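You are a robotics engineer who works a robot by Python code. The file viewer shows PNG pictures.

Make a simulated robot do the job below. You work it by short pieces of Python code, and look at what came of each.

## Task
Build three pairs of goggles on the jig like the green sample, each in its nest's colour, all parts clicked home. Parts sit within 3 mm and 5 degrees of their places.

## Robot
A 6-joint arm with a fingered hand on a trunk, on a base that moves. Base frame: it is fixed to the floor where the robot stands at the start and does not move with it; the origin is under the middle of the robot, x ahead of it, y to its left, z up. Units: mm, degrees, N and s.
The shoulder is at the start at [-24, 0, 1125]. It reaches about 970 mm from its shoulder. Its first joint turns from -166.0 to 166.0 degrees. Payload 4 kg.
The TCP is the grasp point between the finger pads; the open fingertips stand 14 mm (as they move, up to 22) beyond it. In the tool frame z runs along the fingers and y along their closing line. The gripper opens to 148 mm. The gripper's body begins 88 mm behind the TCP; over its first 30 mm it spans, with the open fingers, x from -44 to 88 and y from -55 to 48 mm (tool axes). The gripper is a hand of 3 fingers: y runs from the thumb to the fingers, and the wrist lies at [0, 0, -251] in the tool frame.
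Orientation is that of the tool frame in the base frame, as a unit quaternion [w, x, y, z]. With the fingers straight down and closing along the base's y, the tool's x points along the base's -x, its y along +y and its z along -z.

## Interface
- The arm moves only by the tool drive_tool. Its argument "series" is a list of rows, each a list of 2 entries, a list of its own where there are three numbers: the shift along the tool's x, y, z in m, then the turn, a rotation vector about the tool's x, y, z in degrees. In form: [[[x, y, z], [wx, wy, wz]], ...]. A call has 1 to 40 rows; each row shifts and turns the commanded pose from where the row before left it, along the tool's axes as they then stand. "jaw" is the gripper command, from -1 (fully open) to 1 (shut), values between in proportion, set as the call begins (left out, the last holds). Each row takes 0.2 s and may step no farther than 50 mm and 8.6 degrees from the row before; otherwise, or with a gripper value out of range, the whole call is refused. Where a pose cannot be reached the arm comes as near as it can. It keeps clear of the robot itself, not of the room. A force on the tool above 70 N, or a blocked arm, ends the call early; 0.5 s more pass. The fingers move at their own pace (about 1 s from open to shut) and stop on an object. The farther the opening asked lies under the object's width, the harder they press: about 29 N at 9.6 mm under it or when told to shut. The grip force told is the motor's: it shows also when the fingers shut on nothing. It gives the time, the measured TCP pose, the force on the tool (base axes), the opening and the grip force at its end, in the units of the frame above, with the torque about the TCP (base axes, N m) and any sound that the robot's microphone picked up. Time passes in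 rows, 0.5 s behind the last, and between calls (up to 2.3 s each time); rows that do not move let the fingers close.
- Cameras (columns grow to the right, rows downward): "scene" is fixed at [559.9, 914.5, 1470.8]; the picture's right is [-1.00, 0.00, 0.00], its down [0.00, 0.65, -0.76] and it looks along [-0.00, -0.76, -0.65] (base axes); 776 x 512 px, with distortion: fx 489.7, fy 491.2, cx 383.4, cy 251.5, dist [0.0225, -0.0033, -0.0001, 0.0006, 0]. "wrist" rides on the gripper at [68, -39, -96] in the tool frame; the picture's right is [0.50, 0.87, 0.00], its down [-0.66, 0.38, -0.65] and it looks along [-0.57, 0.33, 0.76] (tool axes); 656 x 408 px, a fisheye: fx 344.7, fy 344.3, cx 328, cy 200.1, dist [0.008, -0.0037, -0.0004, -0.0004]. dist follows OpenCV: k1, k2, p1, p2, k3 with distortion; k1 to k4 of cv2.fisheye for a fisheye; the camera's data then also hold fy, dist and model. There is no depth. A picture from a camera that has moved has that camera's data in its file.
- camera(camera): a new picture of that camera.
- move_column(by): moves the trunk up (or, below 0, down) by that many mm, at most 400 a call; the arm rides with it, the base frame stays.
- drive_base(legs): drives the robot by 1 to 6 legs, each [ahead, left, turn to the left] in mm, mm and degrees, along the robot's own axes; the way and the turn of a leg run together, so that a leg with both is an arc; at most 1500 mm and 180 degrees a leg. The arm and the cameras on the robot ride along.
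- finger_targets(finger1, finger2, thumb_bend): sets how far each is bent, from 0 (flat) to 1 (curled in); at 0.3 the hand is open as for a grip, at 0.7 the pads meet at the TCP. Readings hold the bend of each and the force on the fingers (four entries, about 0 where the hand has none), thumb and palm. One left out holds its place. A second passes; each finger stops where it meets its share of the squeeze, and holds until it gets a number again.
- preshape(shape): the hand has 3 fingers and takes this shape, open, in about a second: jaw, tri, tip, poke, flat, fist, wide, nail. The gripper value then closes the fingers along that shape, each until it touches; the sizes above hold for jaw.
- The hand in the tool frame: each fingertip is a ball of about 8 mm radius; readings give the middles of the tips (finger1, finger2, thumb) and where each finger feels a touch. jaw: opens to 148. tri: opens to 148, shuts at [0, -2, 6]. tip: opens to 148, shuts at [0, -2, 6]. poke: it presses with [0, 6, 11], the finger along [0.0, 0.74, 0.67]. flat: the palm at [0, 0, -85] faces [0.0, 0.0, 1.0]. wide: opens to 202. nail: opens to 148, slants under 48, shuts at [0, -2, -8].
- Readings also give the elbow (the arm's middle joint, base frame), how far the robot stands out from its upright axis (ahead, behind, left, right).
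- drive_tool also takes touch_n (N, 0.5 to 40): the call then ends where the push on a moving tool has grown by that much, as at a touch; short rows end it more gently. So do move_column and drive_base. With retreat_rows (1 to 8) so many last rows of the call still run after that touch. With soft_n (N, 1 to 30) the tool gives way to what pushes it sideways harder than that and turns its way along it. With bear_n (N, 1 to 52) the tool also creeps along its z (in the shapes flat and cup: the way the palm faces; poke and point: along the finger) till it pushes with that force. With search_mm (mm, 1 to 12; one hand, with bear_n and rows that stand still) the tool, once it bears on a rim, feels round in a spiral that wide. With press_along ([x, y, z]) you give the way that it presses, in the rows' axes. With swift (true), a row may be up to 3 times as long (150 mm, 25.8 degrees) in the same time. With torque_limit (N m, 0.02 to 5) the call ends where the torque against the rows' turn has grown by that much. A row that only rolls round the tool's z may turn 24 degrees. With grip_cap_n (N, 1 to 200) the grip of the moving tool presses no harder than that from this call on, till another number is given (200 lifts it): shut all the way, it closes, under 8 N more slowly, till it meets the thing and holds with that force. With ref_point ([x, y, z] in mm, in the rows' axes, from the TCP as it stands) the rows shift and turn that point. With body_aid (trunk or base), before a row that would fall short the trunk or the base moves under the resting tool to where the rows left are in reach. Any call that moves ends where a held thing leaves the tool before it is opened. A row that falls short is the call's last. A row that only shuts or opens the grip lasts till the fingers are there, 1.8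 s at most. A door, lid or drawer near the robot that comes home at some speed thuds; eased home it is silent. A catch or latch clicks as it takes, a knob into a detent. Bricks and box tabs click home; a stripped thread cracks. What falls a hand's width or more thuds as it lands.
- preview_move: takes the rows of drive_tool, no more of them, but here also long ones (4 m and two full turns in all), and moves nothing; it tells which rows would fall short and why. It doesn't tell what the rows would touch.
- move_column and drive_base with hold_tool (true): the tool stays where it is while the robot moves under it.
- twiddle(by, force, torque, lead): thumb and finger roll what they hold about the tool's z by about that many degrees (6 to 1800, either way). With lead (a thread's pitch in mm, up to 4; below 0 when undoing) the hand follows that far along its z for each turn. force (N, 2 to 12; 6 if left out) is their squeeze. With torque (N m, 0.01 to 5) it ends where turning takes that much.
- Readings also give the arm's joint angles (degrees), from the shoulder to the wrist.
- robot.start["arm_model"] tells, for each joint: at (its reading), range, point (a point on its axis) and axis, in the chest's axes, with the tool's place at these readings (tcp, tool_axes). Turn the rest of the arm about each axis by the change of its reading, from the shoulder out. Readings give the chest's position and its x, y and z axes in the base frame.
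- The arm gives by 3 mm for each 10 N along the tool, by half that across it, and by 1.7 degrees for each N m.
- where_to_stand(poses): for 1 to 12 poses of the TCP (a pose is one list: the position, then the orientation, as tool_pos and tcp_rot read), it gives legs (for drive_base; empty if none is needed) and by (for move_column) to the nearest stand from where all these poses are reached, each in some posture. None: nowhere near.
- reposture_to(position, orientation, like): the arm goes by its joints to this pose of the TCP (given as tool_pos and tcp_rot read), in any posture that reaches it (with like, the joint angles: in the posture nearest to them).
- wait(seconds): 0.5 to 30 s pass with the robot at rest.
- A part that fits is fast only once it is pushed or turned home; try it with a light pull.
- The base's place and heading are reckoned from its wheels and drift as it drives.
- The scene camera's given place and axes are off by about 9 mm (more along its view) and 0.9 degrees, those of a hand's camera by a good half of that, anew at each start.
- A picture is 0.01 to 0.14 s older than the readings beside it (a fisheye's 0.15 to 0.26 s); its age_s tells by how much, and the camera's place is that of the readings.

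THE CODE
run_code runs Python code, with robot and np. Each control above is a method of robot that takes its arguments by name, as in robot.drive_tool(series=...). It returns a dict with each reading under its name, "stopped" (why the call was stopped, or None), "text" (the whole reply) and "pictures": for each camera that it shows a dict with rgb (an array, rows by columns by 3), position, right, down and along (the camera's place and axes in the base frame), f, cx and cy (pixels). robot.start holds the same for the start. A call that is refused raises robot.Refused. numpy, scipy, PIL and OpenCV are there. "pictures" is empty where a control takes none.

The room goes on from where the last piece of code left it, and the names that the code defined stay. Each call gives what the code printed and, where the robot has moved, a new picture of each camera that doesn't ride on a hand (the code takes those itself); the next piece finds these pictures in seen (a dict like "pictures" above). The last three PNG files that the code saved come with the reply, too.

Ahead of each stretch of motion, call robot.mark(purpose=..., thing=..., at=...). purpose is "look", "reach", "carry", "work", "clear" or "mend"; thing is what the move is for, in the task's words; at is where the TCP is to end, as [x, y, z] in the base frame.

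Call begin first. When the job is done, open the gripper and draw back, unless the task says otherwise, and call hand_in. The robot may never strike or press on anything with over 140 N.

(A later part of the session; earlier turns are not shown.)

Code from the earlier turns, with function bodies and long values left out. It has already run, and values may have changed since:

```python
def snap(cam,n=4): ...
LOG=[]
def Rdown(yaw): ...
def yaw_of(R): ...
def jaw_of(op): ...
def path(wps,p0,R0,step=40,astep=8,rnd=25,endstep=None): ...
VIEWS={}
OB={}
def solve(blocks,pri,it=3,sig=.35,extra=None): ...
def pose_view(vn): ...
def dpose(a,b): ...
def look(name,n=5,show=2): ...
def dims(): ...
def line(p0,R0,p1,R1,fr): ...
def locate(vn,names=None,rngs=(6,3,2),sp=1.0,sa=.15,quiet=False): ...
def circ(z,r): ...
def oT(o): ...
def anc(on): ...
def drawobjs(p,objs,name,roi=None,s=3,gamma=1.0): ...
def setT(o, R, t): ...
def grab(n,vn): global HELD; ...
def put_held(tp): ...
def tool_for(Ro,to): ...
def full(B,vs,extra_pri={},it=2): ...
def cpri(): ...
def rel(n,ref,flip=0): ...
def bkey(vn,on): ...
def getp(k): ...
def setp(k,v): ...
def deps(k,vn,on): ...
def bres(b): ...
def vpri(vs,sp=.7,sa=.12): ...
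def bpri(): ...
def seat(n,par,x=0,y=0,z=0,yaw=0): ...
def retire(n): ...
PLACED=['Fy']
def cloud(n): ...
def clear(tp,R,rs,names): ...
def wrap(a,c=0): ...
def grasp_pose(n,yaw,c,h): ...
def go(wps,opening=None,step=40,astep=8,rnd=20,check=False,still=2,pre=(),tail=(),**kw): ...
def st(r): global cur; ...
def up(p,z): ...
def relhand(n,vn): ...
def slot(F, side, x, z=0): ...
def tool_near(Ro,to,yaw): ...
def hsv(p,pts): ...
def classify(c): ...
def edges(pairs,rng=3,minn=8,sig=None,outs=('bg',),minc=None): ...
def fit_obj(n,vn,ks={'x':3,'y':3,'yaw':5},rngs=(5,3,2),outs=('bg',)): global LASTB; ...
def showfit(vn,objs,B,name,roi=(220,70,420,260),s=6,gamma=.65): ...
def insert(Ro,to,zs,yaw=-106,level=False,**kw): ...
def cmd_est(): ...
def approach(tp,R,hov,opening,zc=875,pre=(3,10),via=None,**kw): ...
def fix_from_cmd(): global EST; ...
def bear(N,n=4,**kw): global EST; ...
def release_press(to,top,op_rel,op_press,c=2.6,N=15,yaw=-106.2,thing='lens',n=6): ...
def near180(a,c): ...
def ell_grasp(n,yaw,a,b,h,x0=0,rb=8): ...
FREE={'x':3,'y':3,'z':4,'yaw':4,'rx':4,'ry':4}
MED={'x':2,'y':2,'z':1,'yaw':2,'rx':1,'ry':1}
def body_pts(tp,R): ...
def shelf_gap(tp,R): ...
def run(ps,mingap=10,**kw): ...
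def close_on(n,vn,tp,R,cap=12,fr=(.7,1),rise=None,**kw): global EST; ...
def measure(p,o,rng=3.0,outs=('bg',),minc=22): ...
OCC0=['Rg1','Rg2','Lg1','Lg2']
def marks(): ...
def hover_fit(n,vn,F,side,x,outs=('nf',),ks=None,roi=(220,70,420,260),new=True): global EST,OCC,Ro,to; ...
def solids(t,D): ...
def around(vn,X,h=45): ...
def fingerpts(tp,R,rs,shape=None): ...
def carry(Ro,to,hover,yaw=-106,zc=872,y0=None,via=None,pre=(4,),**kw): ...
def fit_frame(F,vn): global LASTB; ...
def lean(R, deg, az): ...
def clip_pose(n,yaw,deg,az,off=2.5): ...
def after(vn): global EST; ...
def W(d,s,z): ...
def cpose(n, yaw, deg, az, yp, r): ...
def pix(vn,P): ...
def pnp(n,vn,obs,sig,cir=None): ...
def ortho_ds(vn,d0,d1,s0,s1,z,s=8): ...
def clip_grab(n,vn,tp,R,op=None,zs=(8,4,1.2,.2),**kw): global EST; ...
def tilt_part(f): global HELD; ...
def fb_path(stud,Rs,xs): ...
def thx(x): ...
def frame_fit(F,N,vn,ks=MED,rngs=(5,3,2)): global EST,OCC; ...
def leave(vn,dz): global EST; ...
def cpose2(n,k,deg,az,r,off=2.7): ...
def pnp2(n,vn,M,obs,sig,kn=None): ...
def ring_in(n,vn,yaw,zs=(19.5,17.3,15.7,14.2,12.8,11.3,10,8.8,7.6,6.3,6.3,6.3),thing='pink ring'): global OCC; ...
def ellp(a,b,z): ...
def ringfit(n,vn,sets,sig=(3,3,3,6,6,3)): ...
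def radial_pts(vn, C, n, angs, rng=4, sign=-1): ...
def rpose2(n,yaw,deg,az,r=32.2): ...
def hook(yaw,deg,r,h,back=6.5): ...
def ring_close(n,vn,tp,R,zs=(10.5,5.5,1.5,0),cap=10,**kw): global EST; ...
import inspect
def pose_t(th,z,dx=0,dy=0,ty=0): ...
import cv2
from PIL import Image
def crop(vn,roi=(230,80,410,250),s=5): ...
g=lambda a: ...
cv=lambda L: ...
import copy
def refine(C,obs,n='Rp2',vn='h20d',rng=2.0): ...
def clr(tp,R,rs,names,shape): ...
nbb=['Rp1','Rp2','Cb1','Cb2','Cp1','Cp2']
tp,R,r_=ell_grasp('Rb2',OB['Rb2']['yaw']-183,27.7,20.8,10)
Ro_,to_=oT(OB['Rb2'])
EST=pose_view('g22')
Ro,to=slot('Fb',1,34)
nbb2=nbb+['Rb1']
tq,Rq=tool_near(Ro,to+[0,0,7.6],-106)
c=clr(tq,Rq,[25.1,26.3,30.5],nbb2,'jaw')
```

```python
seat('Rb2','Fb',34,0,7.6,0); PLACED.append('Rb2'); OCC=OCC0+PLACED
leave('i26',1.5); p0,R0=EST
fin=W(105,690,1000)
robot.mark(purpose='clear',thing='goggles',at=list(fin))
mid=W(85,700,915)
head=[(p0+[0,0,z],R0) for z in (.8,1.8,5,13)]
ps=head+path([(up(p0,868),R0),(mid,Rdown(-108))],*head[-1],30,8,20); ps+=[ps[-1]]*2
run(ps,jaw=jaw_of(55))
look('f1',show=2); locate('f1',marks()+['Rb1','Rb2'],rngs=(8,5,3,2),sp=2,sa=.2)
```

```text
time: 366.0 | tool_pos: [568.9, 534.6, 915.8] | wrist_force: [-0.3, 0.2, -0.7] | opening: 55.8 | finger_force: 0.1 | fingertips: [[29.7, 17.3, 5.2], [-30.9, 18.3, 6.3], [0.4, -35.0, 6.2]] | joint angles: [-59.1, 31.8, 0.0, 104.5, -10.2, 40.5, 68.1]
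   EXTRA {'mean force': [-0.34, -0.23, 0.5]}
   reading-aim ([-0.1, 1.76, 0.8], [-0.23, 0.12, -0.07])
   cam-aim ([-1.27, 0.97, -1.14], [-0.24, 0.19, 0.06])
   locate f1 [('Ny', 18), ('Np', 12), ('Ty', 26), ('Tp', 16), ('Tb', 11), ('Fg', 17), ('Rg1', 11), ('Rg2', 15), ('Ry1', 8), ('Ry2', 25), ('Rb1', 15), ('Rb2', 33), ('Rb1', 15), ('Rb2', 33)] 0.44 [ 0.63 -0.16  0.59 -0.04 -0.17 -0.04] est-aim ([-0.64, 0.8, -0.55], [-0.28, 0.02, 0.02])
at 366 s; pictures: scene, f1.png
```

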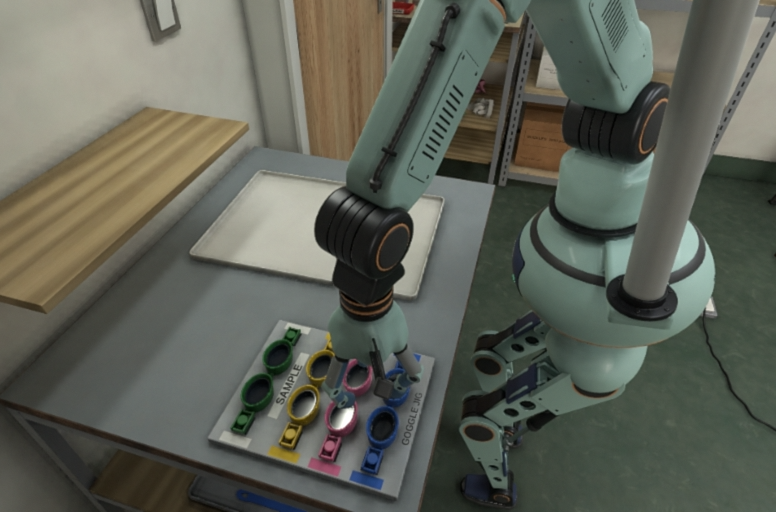

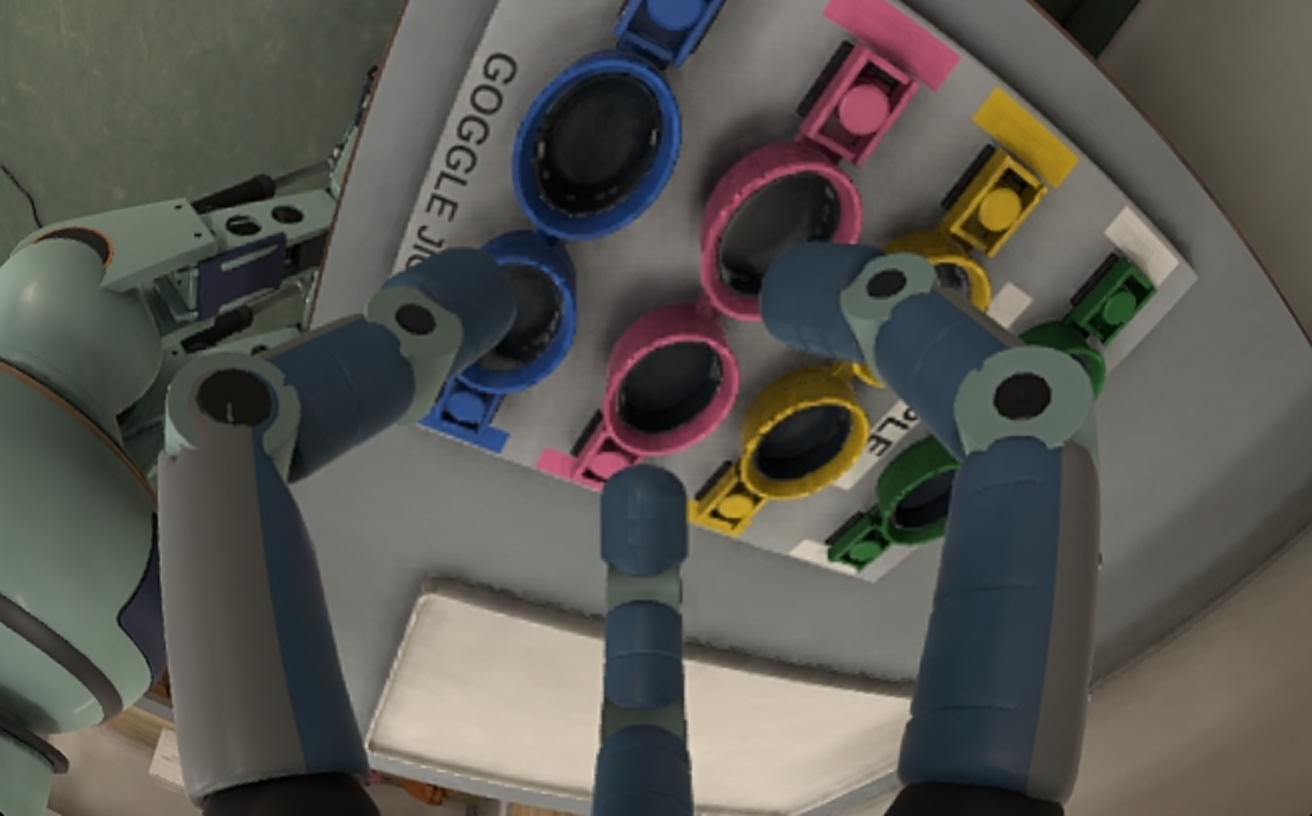

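```python
EST=pose_view('f1')
fin=W(115,715,985)
robot.mark(purpose='clear',thing='goggles',at=list(fin))
go([(fin,Rdown(-108))],opening=148,step=25)
look('f2',n=8,show=2); locate('f2',marks()+['Rb1','Rb2'],rngs=(6,4,3,2),sp=2,sa=.2)
allp=[n for n in OB if OB[n]['t'] in ('ring','clip','frame') and (n in PLACED or n in OCC0)]
print(allp)
showfit('f2',allp,[],'a.png',roi=(200,0,500,260),s=5)
q=snap('scene',8); a=q['rgb'][300:505,195:450]; Image.fromarray(cv2.resize(np.clip(a,0,255).astype(np.uint8),None,fx=5,fy=5,interpolation=cv2.INTER_CUBIC)).save('s.png')
```

```text
time: 367.5 | tool_pos: [604.2, 537.7, 986.0] | wrist_force: [0.2, 0.0, 1.3] | opening: 147.1 | finger_force: 0.0 | fingertips: [[71.7, 40.2, 6.7], [-71.3, 40.7, 6.0], [-0.6, -82.0, 5.9]] | joint angles: [-57.7, 28.3, 0.0, 95.7, -8.2, 52.5, 64.0]
   EXTRA {'mean force': [0.31, -0.26, 0.02]}
   reading-aim ([2.16, -0.86, 1.0], [-0.23, 0.12, -0.07])
   cam-aim ([1.87, -0.8, 0.84], [-0.13, 0.14, -0.01])
   locate f2 [('Ny', 9), ('Ty', 37), ('Tp', 20), ('Tb', 18), ('Fg', 25), ('Rg1', 12), ('Rg2', 22), ('Fy', 10), ('Ry1', 26), ('Ry2', 27), ('Rp1', 14), ('Rp2', 13), ('Rb1', 19), ('Rb2', 15), ('Rb1', 19), ('Rb2', 15)] 0.51 [-1.31 -0.12 -0.48 -0.23 -0.13  0.05] est-aim ([0.56, -0.92, 0.36], [-0.36, 0.01, 0.04])
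['Ry1', 'Ry2', 'Rp1', 'Rp2', 'Rb1', 'Rb2', 'Fy', 'Fp', 'Fb', 'Cy1', 'Cy2', 'Cp1', 'Cp2', 'Cb1', 'Cb2', 'Rg1', 'Rg2']
at 368 s; pictures: scene, f2.png, a.png, s.png
```

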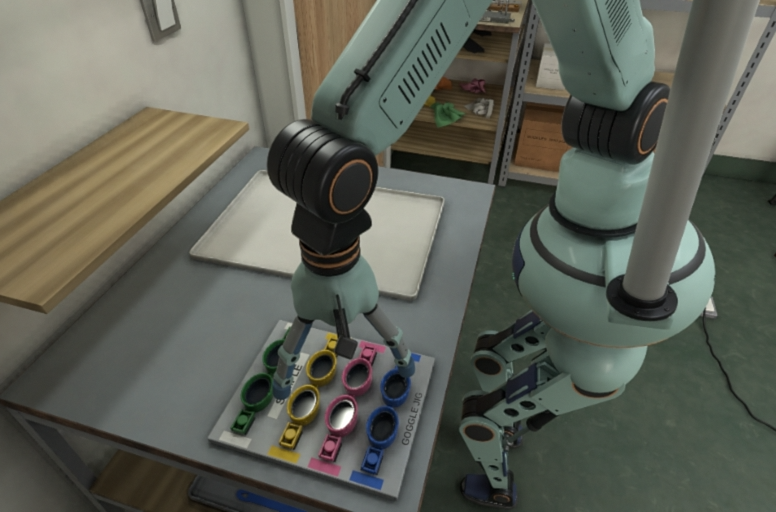

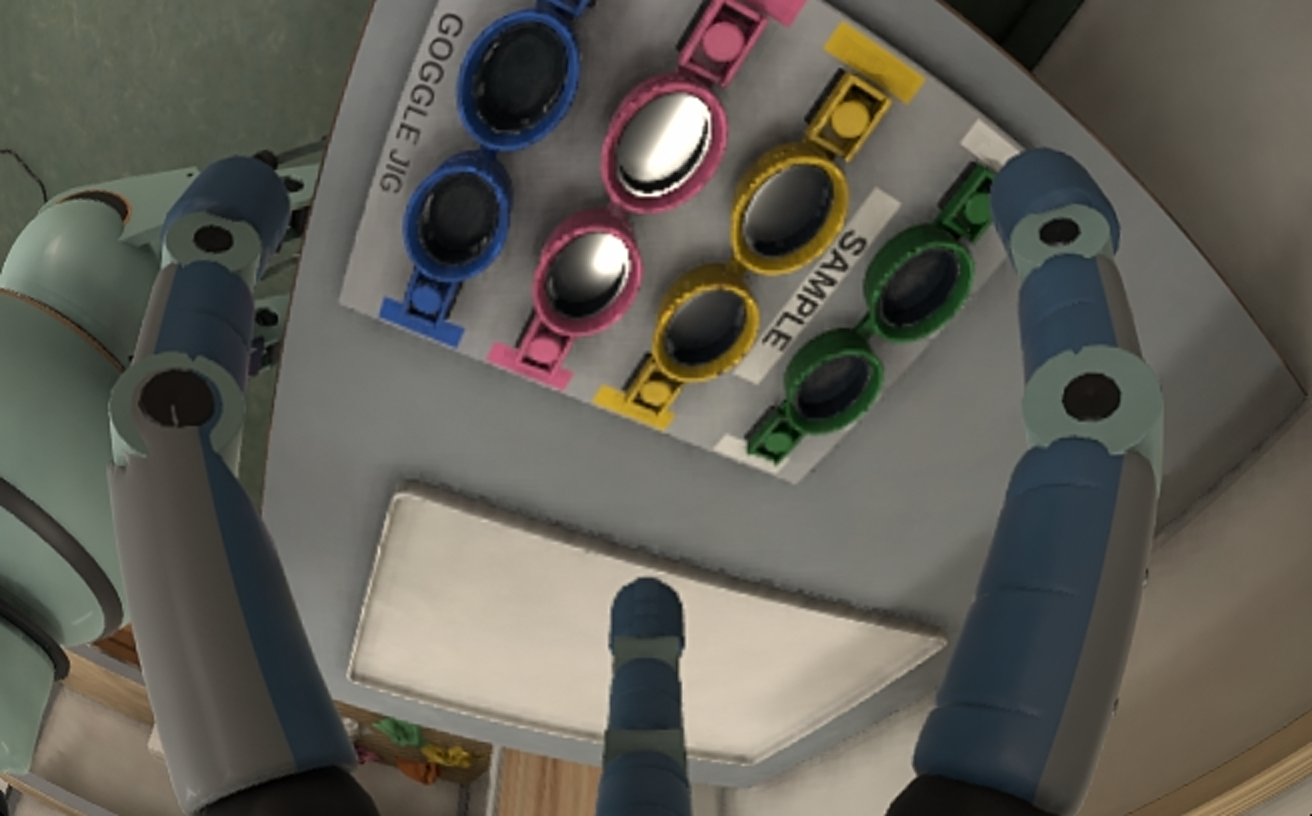

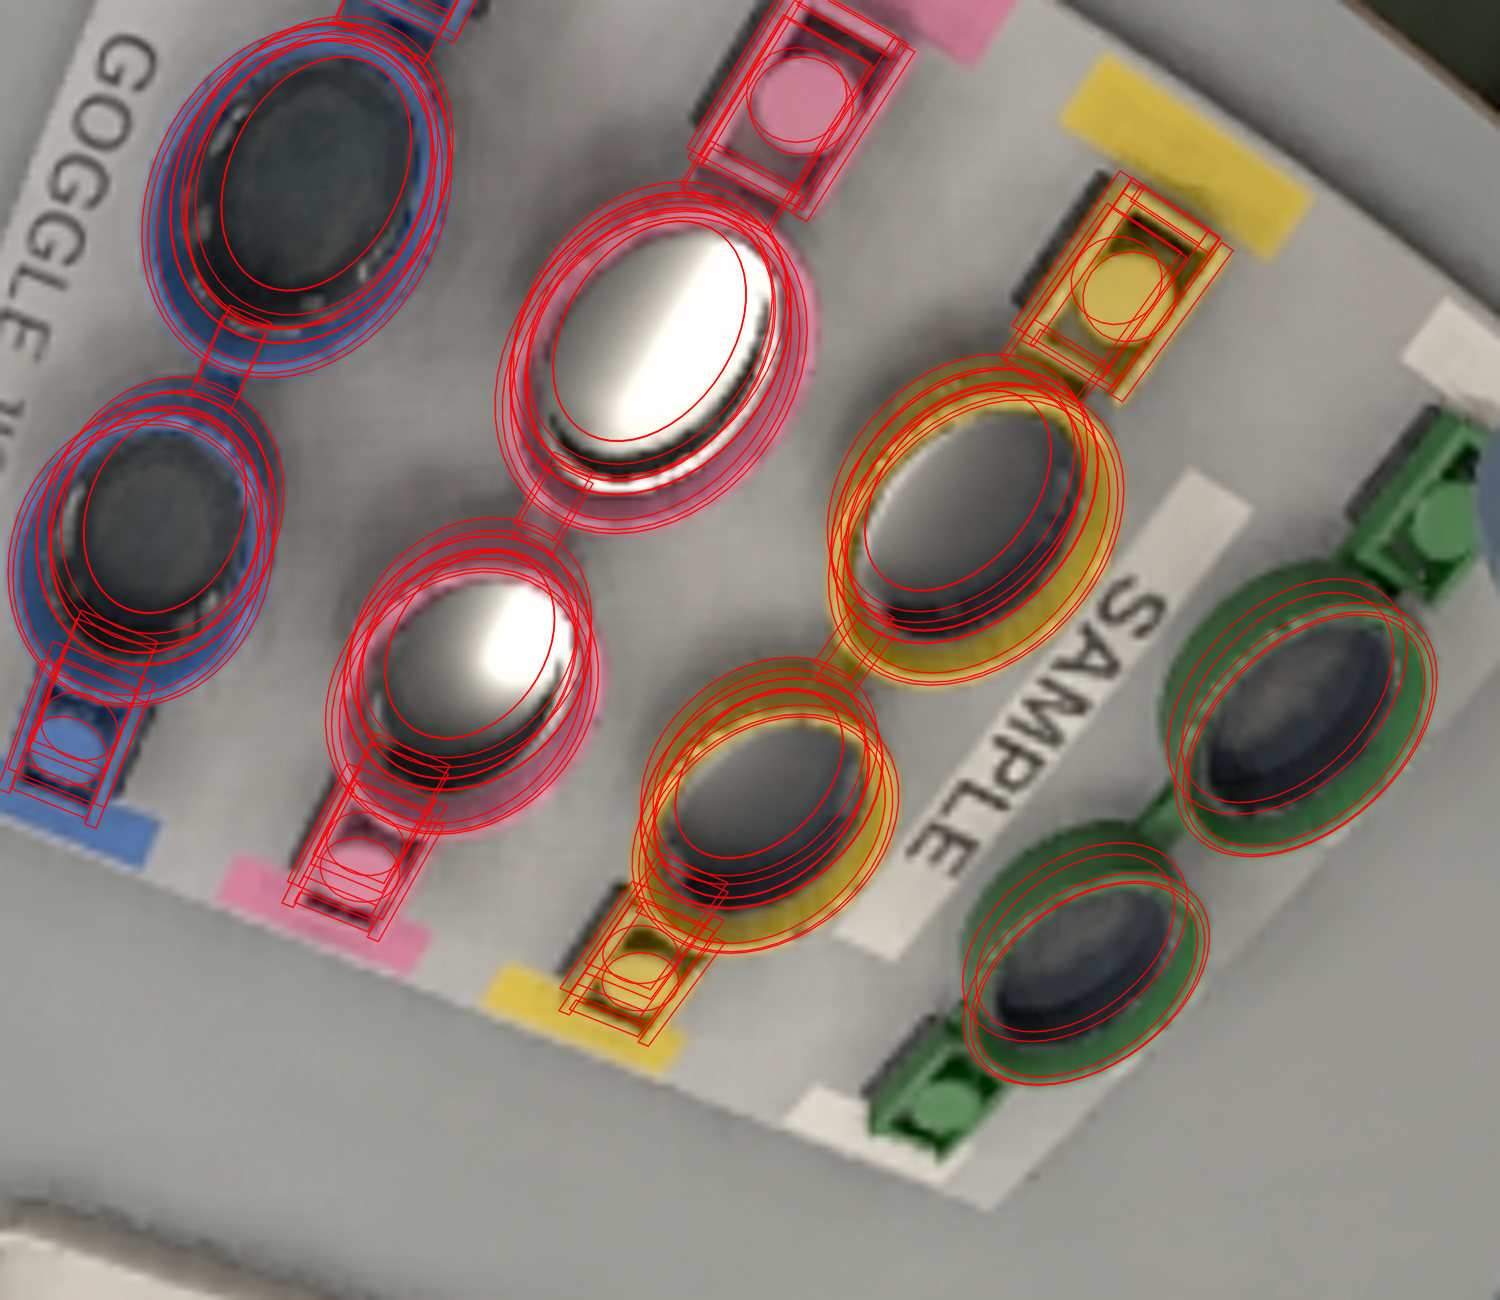

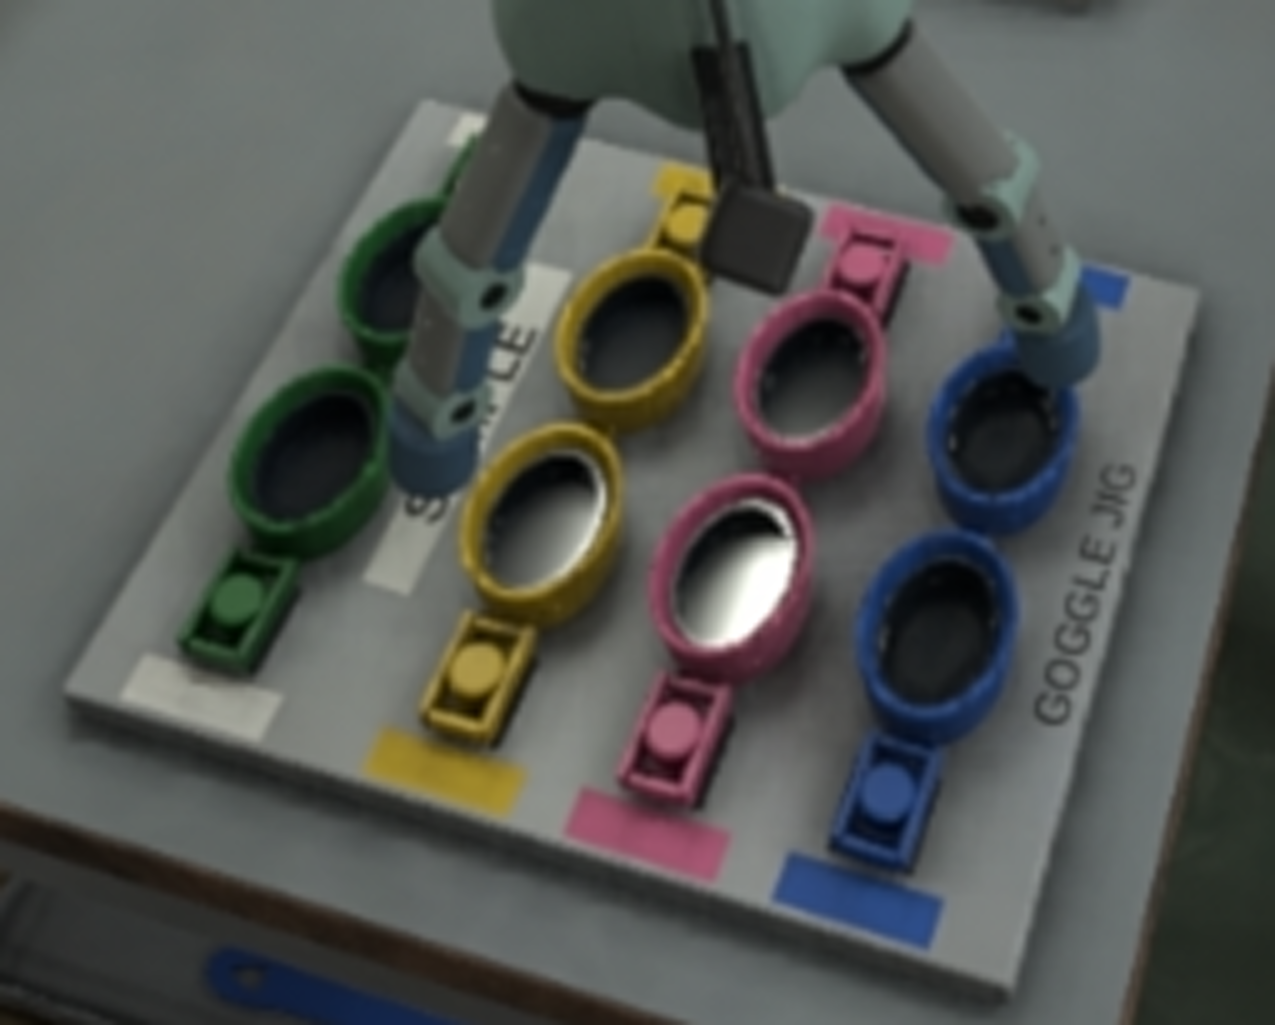

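```python
print('snaps',[(r['time'],r['heard']) for r in LOG if r.get('heard')], sum(1 for r in LOG if r.get('heard')))
OCC=OCC0+PLACED
for n in [m for m in PLACED if OB[m]['t'] in ('ring','clip')]:
    bak=copy.deepcopy(OB[n]); ref=oT(OB[n])
    try:
        setT(OB[n],*ref)
        for rng in (3,2):
            B=edges([(v,n) for v in ('f1','f2')],rng,outs=('bg','dark'))
        for v in ('f1','f2'):
            try:
                setT(OB[n],*ref); import io,contextlib
                with contextlib.redirect_stdout(io.StringIO()): fit_obj(n,v,{'x':3,'y':3,'z':2,'yaw':4,'rx':2,'ry':2},rngs=(3,2),outs=('bg','dark'))
                print(v,sum(len(b[2]) for b in LASTB),end=''); rel(n,ref)
            except Exception as e: print(v,n,'not seen')
    finally:
        OB[n].clear(); OB[n].update(bak)
print({F:{k:round(float(OB[F][k]),2) for k in ('x','y','yaw')} for F in ('Fy','Fp','Fb')})
```

```text
snaps [(34.9, 'snap'), (51.3, 'snap'), (69.4, 'snap'), (83.9, 'snap'), (103.2, 'snap'), (135.4, 'snap'), (148.8, 'snap'), (164.9, 'snap'), (184.9, 'snap'), (204.8, 'snap'), (245.3, 'snap'), (260.0, 'snap'), (274.1, 'snap'), (287.7, 'snap'), (305.7, 'snap'), (327.8, 'snap'), (345.3, 'snap'), (362.8, 'snap')] 18
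f1 17   rel Ry1 [-0.74 -0.53  0.13] [-1.4  -1.37  1.19]
f2 72   rel Ry1 [-2.5  -2.9  -4.05] [-3.11  1.21 -2.69]
f1 58   rel Ry2 [-1.22 -0.71 -0.19] [ 0.08 -0.18  0.16]
f2 65   rel Ry2 [-2.28 -1.76 -1.47] [-2.76  0.64 -3.63]
f1 26   rel Cy1 [-2.63  0.49  2.01] [-1.37  1.49  1.12]
f2 13   rel Cy1 [ 0.01 -0.5   0.  ] [ 0.03 -0.    0.32]
f1 12   rel Cp1 [ 2.58 -1.62 -0.35] [-0.01 -0.33 -0.05]
f2 11   rel Cp1 [-0.02 -1.12 -0.06] [-0.07  0.02  0.2 ]
f1 41   rel Cy2 [-0.52 -0.16  0.55] [-0.45  0.32  0.22]
f2 33   rel Cy2 [-0.72 -0.57 -0.85] [0.35 0.7  0.42]
f1 30   rel Cp2 [ 0.67 -1.29 -0.3 ] [ 2.01  0.98 -0.49]
f2 19   rel Cp2 [ 0.84 -0.91  0.52] [-0.25  0.16  0.73]
f1 21   rel Cb1 [-3.37  0.12  0.42] [-0.53  0.85  0.01]
f2 Cb1 not seen
f1 Cb2 not seen
f2 Cb2 not seen
f1 52   rel Rp1 [-0.89 -1.36  1.2 ] [ 1.67  1.78 -1.18]
f2 68   rel Rp1 [-2.17 -1.38 -0.28] [ 0.13  2.4  -0.07]
f1 25   rel Rp2 [-0.29 -1.18 -0.41] [ 2.46 -0.59  0.95]
f2 63   rel Rp2 [ 0.45 -0.82  1.34] [-2.95  4.32  1.39]
f1 33   rel Rb1 [-0.75 -0.24 -0.28] [-1.33  0.31 -2.48]
f2 57   rel Rb1 [-1.73  0.53 -2.05] [ 1.55 -0.41  2.3 ]
f1 46   rel Rb2 [-0.48 -0.07 -0.41] [-0.93  0.76  0.61]
f2 68   rel Rb2 [-2.48  0.64 -3.76] [ 0.27  1.32 -0.55]
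{'Fy': {'x': 0.38, 'y': -0.11, 'yaw': 0.0}, 'Fp': {'x': -0.2, 'y': 0.2, 'yaw': -0.04}, 'Fb': {'x': -0.11, 'y': 0.16, 'yaw': -0.05}}
at 368 s; pictures: none, as the robot has not moved
```

```python
showfit('f1',['Cb1','Cp1','Cy1','Rb1','Rp1','Ry1'],[],'a.png',roi=(200,140,450,280),s=6)
showfit('f1',['Cb2','Cp2','Cy2','Rb2','Rp2'],[],'b.png',roi=(250,0,550,170),s=5)
for n in ['Ry1','Ry2','Rp1','Rp2','Rb1','Rb2','Rg1','Rg2']:
    bak=copy.deepcopy(OB[n]); ref=oT(OB[n])
    try:
        setT(OB[n],*ref)
        with contextlib.redirect_stdout(io.StringIO()): fit_obj(n,'f2',{'x':3,'y':3,'z':.1,'yaw':4,'rx':.2,'ry':.2},rngs=(3,2),outs=('bg',))
        rel(n,ref)
    finally:
        OB[n].clear(); OB[n].update(bak)
```

```text
rel Ry1 [-0.87 -0.4  -0.03] [ 0.09 -0.11 -0.28]
   rel Ry2 [-1.17 -0.54  0.  ] [-0.04 -0.02 -2.44]
   rel Rp1 [-1.35 -1.52 -0.  ] [-0.    0.02 -0.91]
   rel Rp2 [-1.5  -1.79 -0.02] [-0.07 -0.02 -3.05]
   rel Rb1 [0.25 0.08 0.  ] [-0.    0.    0.28]
   rel Rb2 [ 0.07  0.17 -0.  ] [-0.  -0.  -0.1]
   rel Rg1 [ 0.03  0.41 -0.01] [ 0.07 -0.03 -0.14]
   rel Rg2 [-0.13  0.33 -0.01] [ 0.1  -0.03 -1.24]
at 368 s; pictures: a.png, b.png
```

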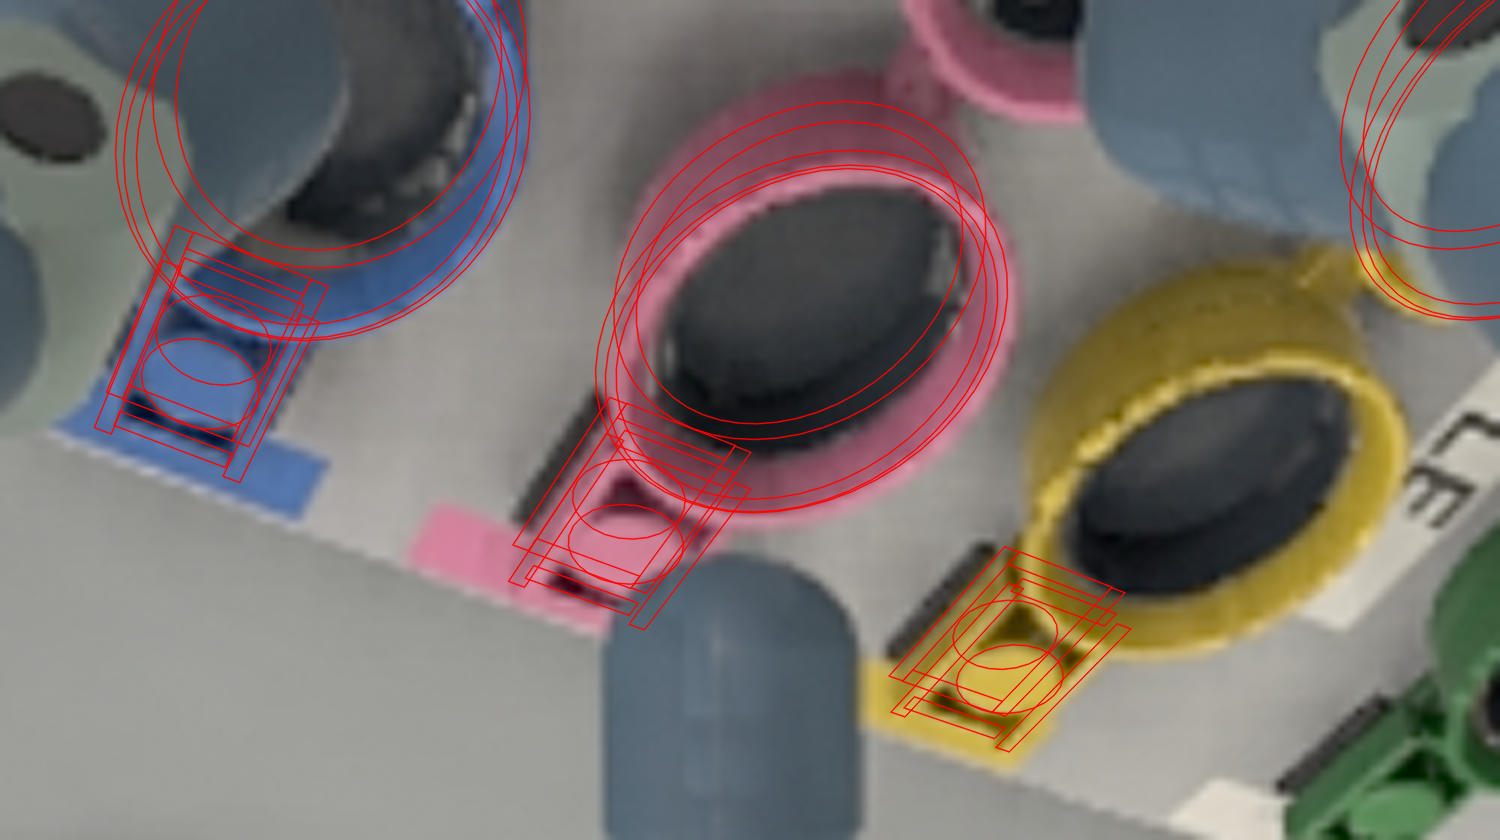

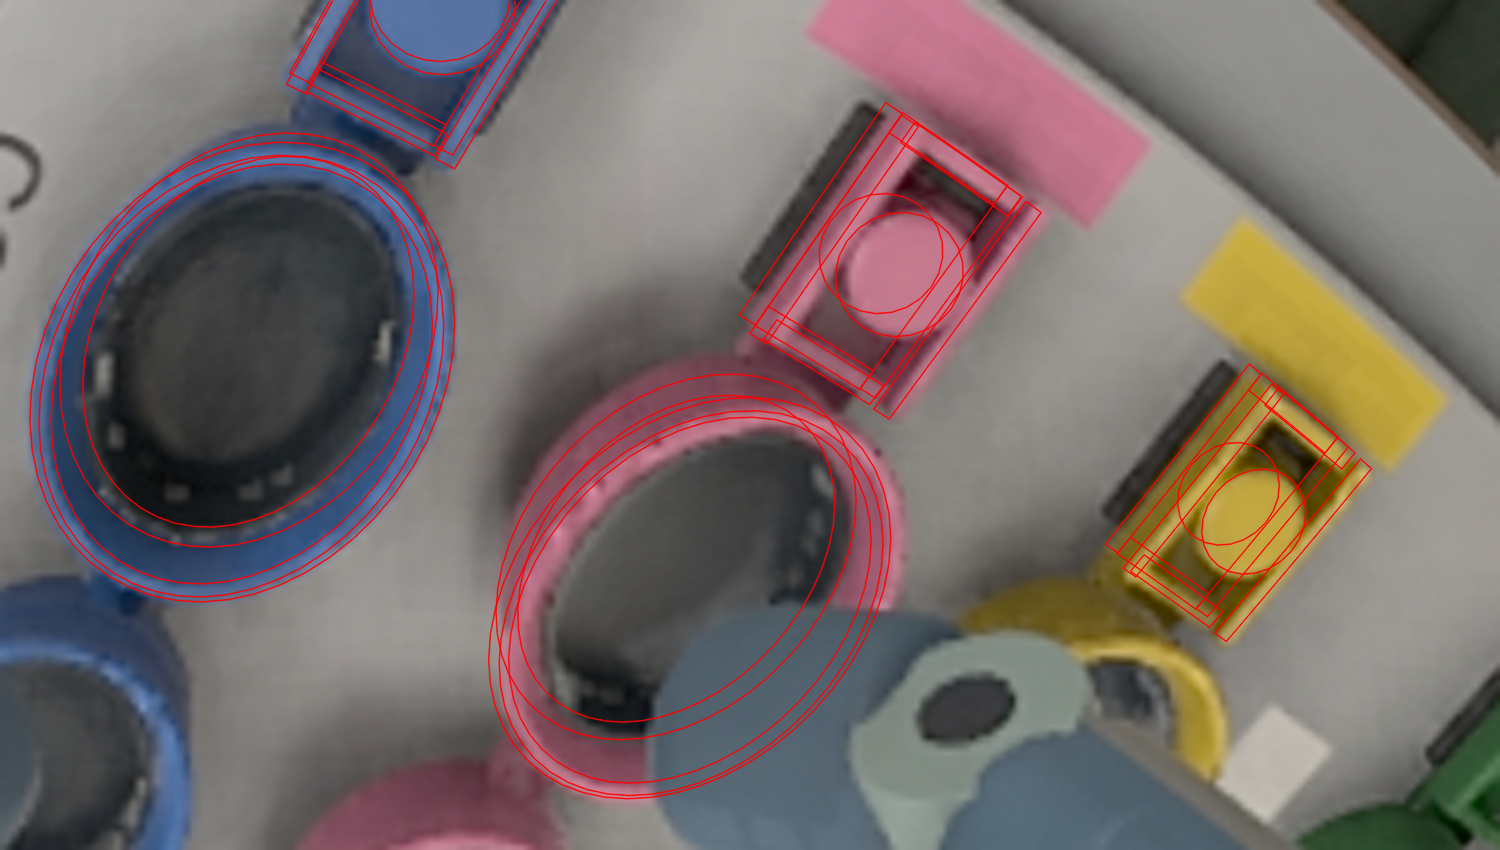

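```python
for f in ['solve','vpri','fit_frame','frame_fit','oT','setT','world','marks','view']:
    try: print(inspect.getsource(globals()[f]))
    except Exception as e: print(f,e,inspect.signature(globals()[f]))
print(list(VIEWS)[-30:])
ims=[]
for v in ('h22','i26','h21'):
    showfit(v,['Rp1','Rp2','Cp1','Cp2','Fp','Np','Tp'],[],v+'.png',roi=(300,0,560,330),s=4)
```

```text
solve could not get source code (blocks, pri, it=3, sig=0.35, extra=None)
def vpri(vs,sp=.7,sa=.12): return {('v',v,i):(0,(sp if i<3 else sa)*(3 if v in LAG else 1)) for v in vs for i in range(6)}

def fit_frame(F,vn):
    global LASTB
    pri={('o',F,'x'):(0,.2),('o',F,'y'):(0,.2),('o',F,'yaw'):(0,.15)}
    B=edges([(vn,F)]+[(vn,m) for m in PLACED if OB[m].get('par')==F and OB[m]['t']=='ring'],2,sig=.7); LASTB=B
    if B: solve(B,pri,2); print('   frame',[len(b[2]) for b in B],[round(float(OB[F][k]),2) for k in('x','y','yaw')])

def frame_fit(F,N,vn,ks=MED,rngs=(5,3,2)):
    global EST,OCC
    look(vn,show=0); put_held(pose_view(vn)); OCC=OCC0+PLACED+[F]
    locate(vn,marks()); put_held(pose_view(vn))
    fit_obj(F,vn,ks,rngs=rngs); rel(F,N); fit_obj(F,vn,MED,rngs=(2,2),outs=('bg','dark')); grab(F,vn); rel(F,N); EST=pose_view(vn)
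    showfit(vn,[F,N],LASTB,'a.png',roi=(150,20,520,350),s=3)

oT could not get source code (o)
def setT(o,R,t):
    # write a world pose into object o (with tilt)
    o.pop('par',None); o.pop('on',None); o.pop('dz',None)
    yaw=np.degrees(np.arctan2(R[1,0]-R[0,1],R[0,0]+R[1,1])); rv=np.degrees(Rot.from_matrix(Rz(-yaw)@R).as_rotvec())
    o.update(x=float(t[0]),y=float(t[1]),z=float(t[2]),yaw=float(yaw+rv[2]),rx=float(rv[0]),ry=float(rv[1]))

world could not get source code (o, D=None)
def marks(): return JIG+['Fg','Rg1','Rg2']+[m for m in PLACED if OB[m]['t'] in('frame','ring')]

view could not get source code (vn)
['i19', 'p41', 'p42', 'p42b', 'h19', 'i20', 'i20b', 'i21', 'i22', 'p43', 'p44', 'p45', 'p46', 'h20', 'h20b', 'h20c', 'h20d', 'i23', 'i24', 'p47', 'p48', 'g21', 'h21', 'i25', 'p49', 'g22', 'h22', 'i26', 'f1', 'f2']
at 368 s; pictures: h22.png, i26.png, h21.png
```

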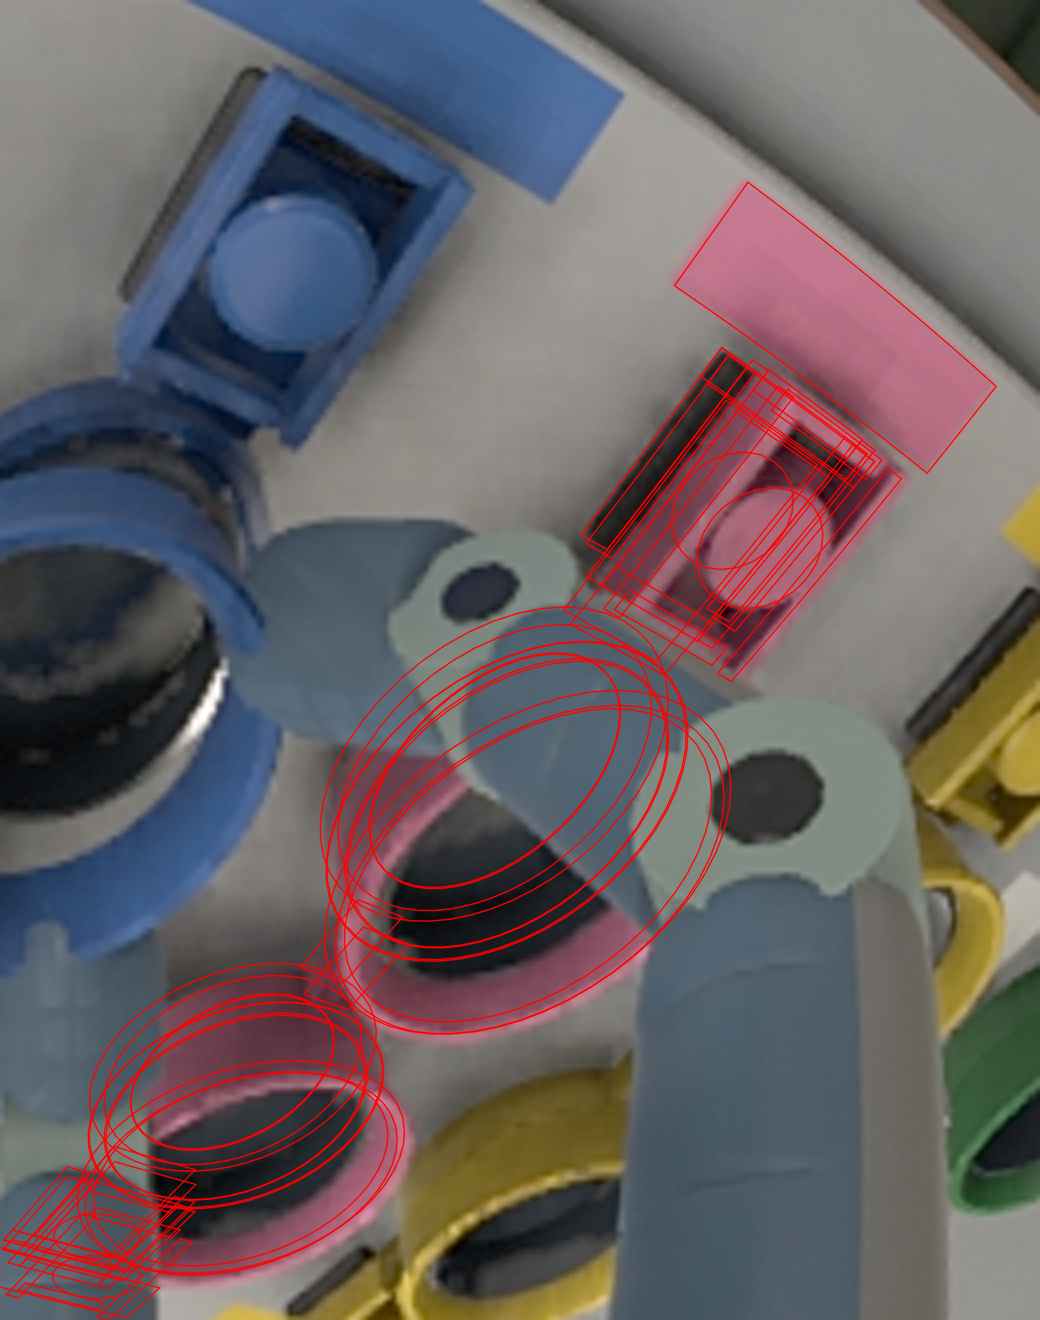

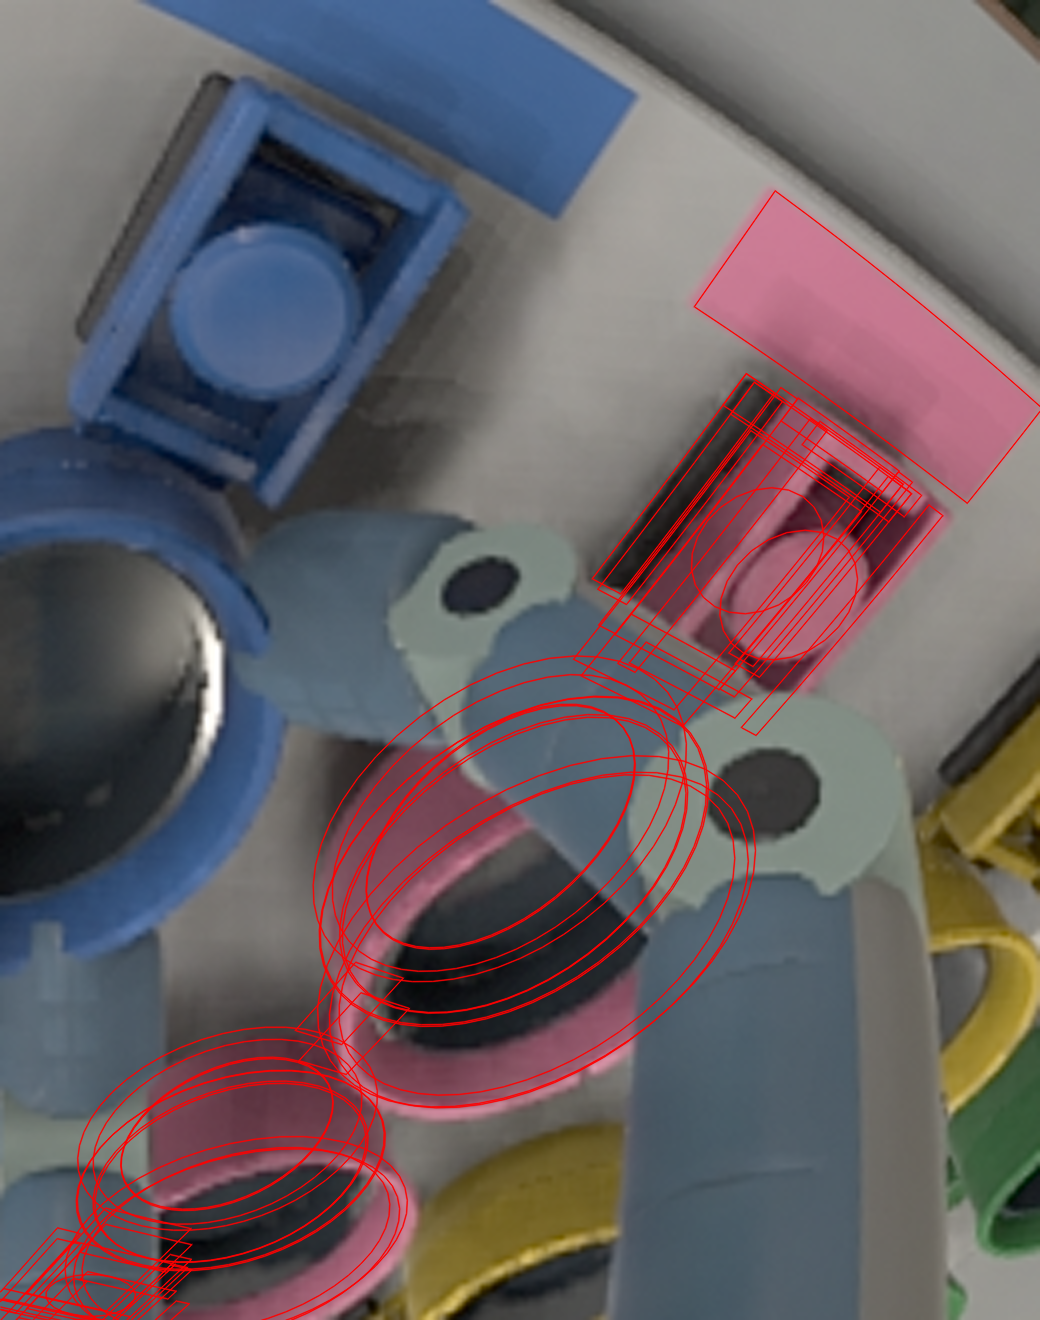

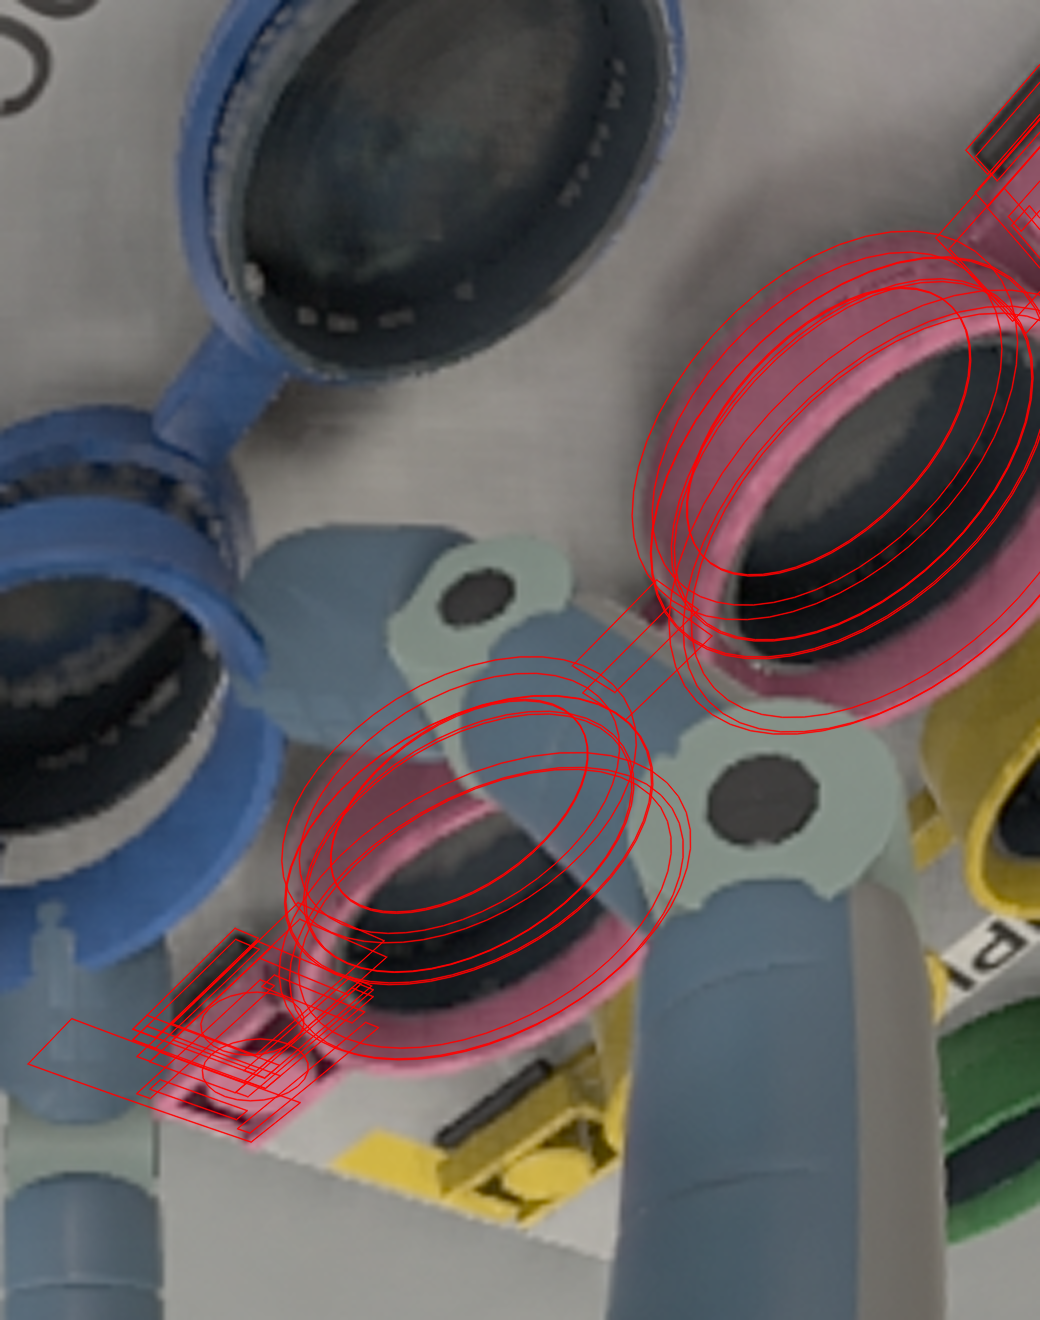

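```python
def asm_fit(F,vs,rngs=(6,4,3,2,2),outs=('bg',),skip=()):
    global LASTB
    o=OB[F]; o.setdefault('rx',0.);o.setdefault('ry',0.)
    base={k:float(o[k]) for k in ('x','y','z','yaw','rx','ry')}
    parts=[F]+[m for m in PLACED if OB[m].get('par')==F and OB[m]['t']!='lens']
    for rng in rngs:
        B=edges([(v,m) for v in vs for m in parts if (v,m) not in skip],rng,sig=max(.5,rng/5),outs=outs)
        pri={('o',F,k):(0,s) for k,s in dict(x=2,y=2,z=2,yaw=2,rx=4,ry=2).items()}
        rms,sd=solve(B,pri,3)
    LASTB=B
    print(F,[(b[0],b[1],len(b[2])) for b in B],round(rms,2)); print('  ',{k:round(float(o[k]),2) for k in base},sd if not isinstance(sd,dict) else {k[-1]:round(float(v),2) for k,v in sd.items()})
BAK=copy.deepcopy(OB)
nopink=[m for m in marks() if m not in ('Fp','Rp1','Rp2','Rb1','Rb2')]
OCC=OCC0+PLACED
for v in ('f1','f2'): locate(v,nopink+['Rb1','Rb2'],rngs=(3,2))
asm_fit('Fp',['h21','i25','h22','i26','f1','f2'])
asm_fit('Fy',['h21','i25','h22','i26','f1','f2'])
asm_fit('Fb',['f1','f2'])
showfit('h21',['Rp1','Rp2','Cp1','Cp2','Fp'],[],'a.png',roi=(320,0,620,300),s=4)
showfit('f1',['Rp1','Rp2','Cp1','Cp2','Fp'],[],'b.png',roi=(250,0,500,260),s=4)
```

```text
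locate f1 [('Ny', 18), ('Np', 11), ('Ty', 27), ('Tp', 19), ('Tb', 10), ('Fg', 17), ('Rg1', 11), ('Rg2', 15), ('Ry2', 25), ('Rb1', 17), ('Rb2', 31)] 0.44 [ 0.61 -0.15  0.63 -0.03 -0.17 -0.06] est-aim ([-0.66, 0.82, -0.5], [-0.27, 0.02, 0.0])
   locate f2 [('Ty', 37), ('Tp', 20), ('Tb', 18), ('Fg', 26), ('Rg1', 13), ('Rg2', 22), ('Fy', 10), ('Ry1', 25), ('Ry2', 28), ('Rb1', 19), ('Rb2', 15)] 0.4 [-0.82 -0.28 -0.24 -0.16 -0.01  0.  ] est-aim ([1.05, -1.08, 0.6], [-0.29, 0.13, -0.01])
Fp [('h21', 'Cp1', 12), ('h21', 'Cp2', 10), ('h21', 'Rp1', 15), ('i25', 'Cp1', 16), ('i25', 'Cp2', 8), ('i25', 'Rp1', 10), ('h22', 'Cp2', 15), ('h22', 'Rp1', 16), ('h22', 'Rp2', 17), ('i26', 'Cp2', 11), ('i26', 'Rp2', 8), ('f1', 'Rp1', 21), ('f2', 'Rp1', 16), ('f2', 'Rp2', 17)] 0.29
   {'x': 0.65, 'y': 0.31, 'z': 2.65, 'yaw': -0.29, 'rx': 3.69, 'ry': 0.98} {'x': 0.11, 'y': 0.14, 'z': 0.15, 'yaw': 0.08, 'rx': 0.39, 'ry': 0.07}
Fy [('h21', 'Fy', 8), ('h21', 'Ry1', 32), ('h21', 'Cy1', 10), ('h21', 'Cy2', 11), ('i25', 'Fy', 8), ('i25', 'Ry1', 27), ('i25', 'Cy1', 10), ('h22', 'Fy', 13), ('h22', 'Ry2', 18), ('h22', 'Cy1', 13), ('h22', 'Cy2', 18), ('i26', 'Fy', 11), ('i26', 'Ry2', 9), ('i26', 'Cy1', 15), ('i26', 'Cy2', 16), ('f1', 'Ry2', 28), ('f1', 'Cy1', 13), ('f1', 'Cy2', 16), ('f2', 'Fy', 9), ('f2', 'Ry1', 26), ('f2', 'Ry2', 24), ('f2', 'Cy1', 9), ('f2', 'Cy2', 16)] 0.53
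   {'x': 0.02, 'y': -0.66, 'z': 0.32, 'yaw': -0.1, 'rx': -2.44, 'ry': 0.1} {'x': 0.05, 'y': 0.09, 'z': 0.07, 'yaw': 0.06, 'rx': 0.26, 'ry': 0.05}
Fb [('f1', 'Cb1', 15), ('f1', 'Rb1', 16), ('f1', 'Rb2', 25), ('f2', 'Rb1', 19), ('f2', 'Rb2', 17)] 0.59
   {'x': -0.53, 'y': 1.11, 'z': 0.52, 'yaw': -0.17, 'rx': 2.67, 'ry': 1.61} {'x': 0.2, 'y': 0.23, 'z': 0.36, 'yaw': 0.08, 'rx': 0.76, 'ry': 0.19}
at 368 s; pictures: a.png, b.png
```

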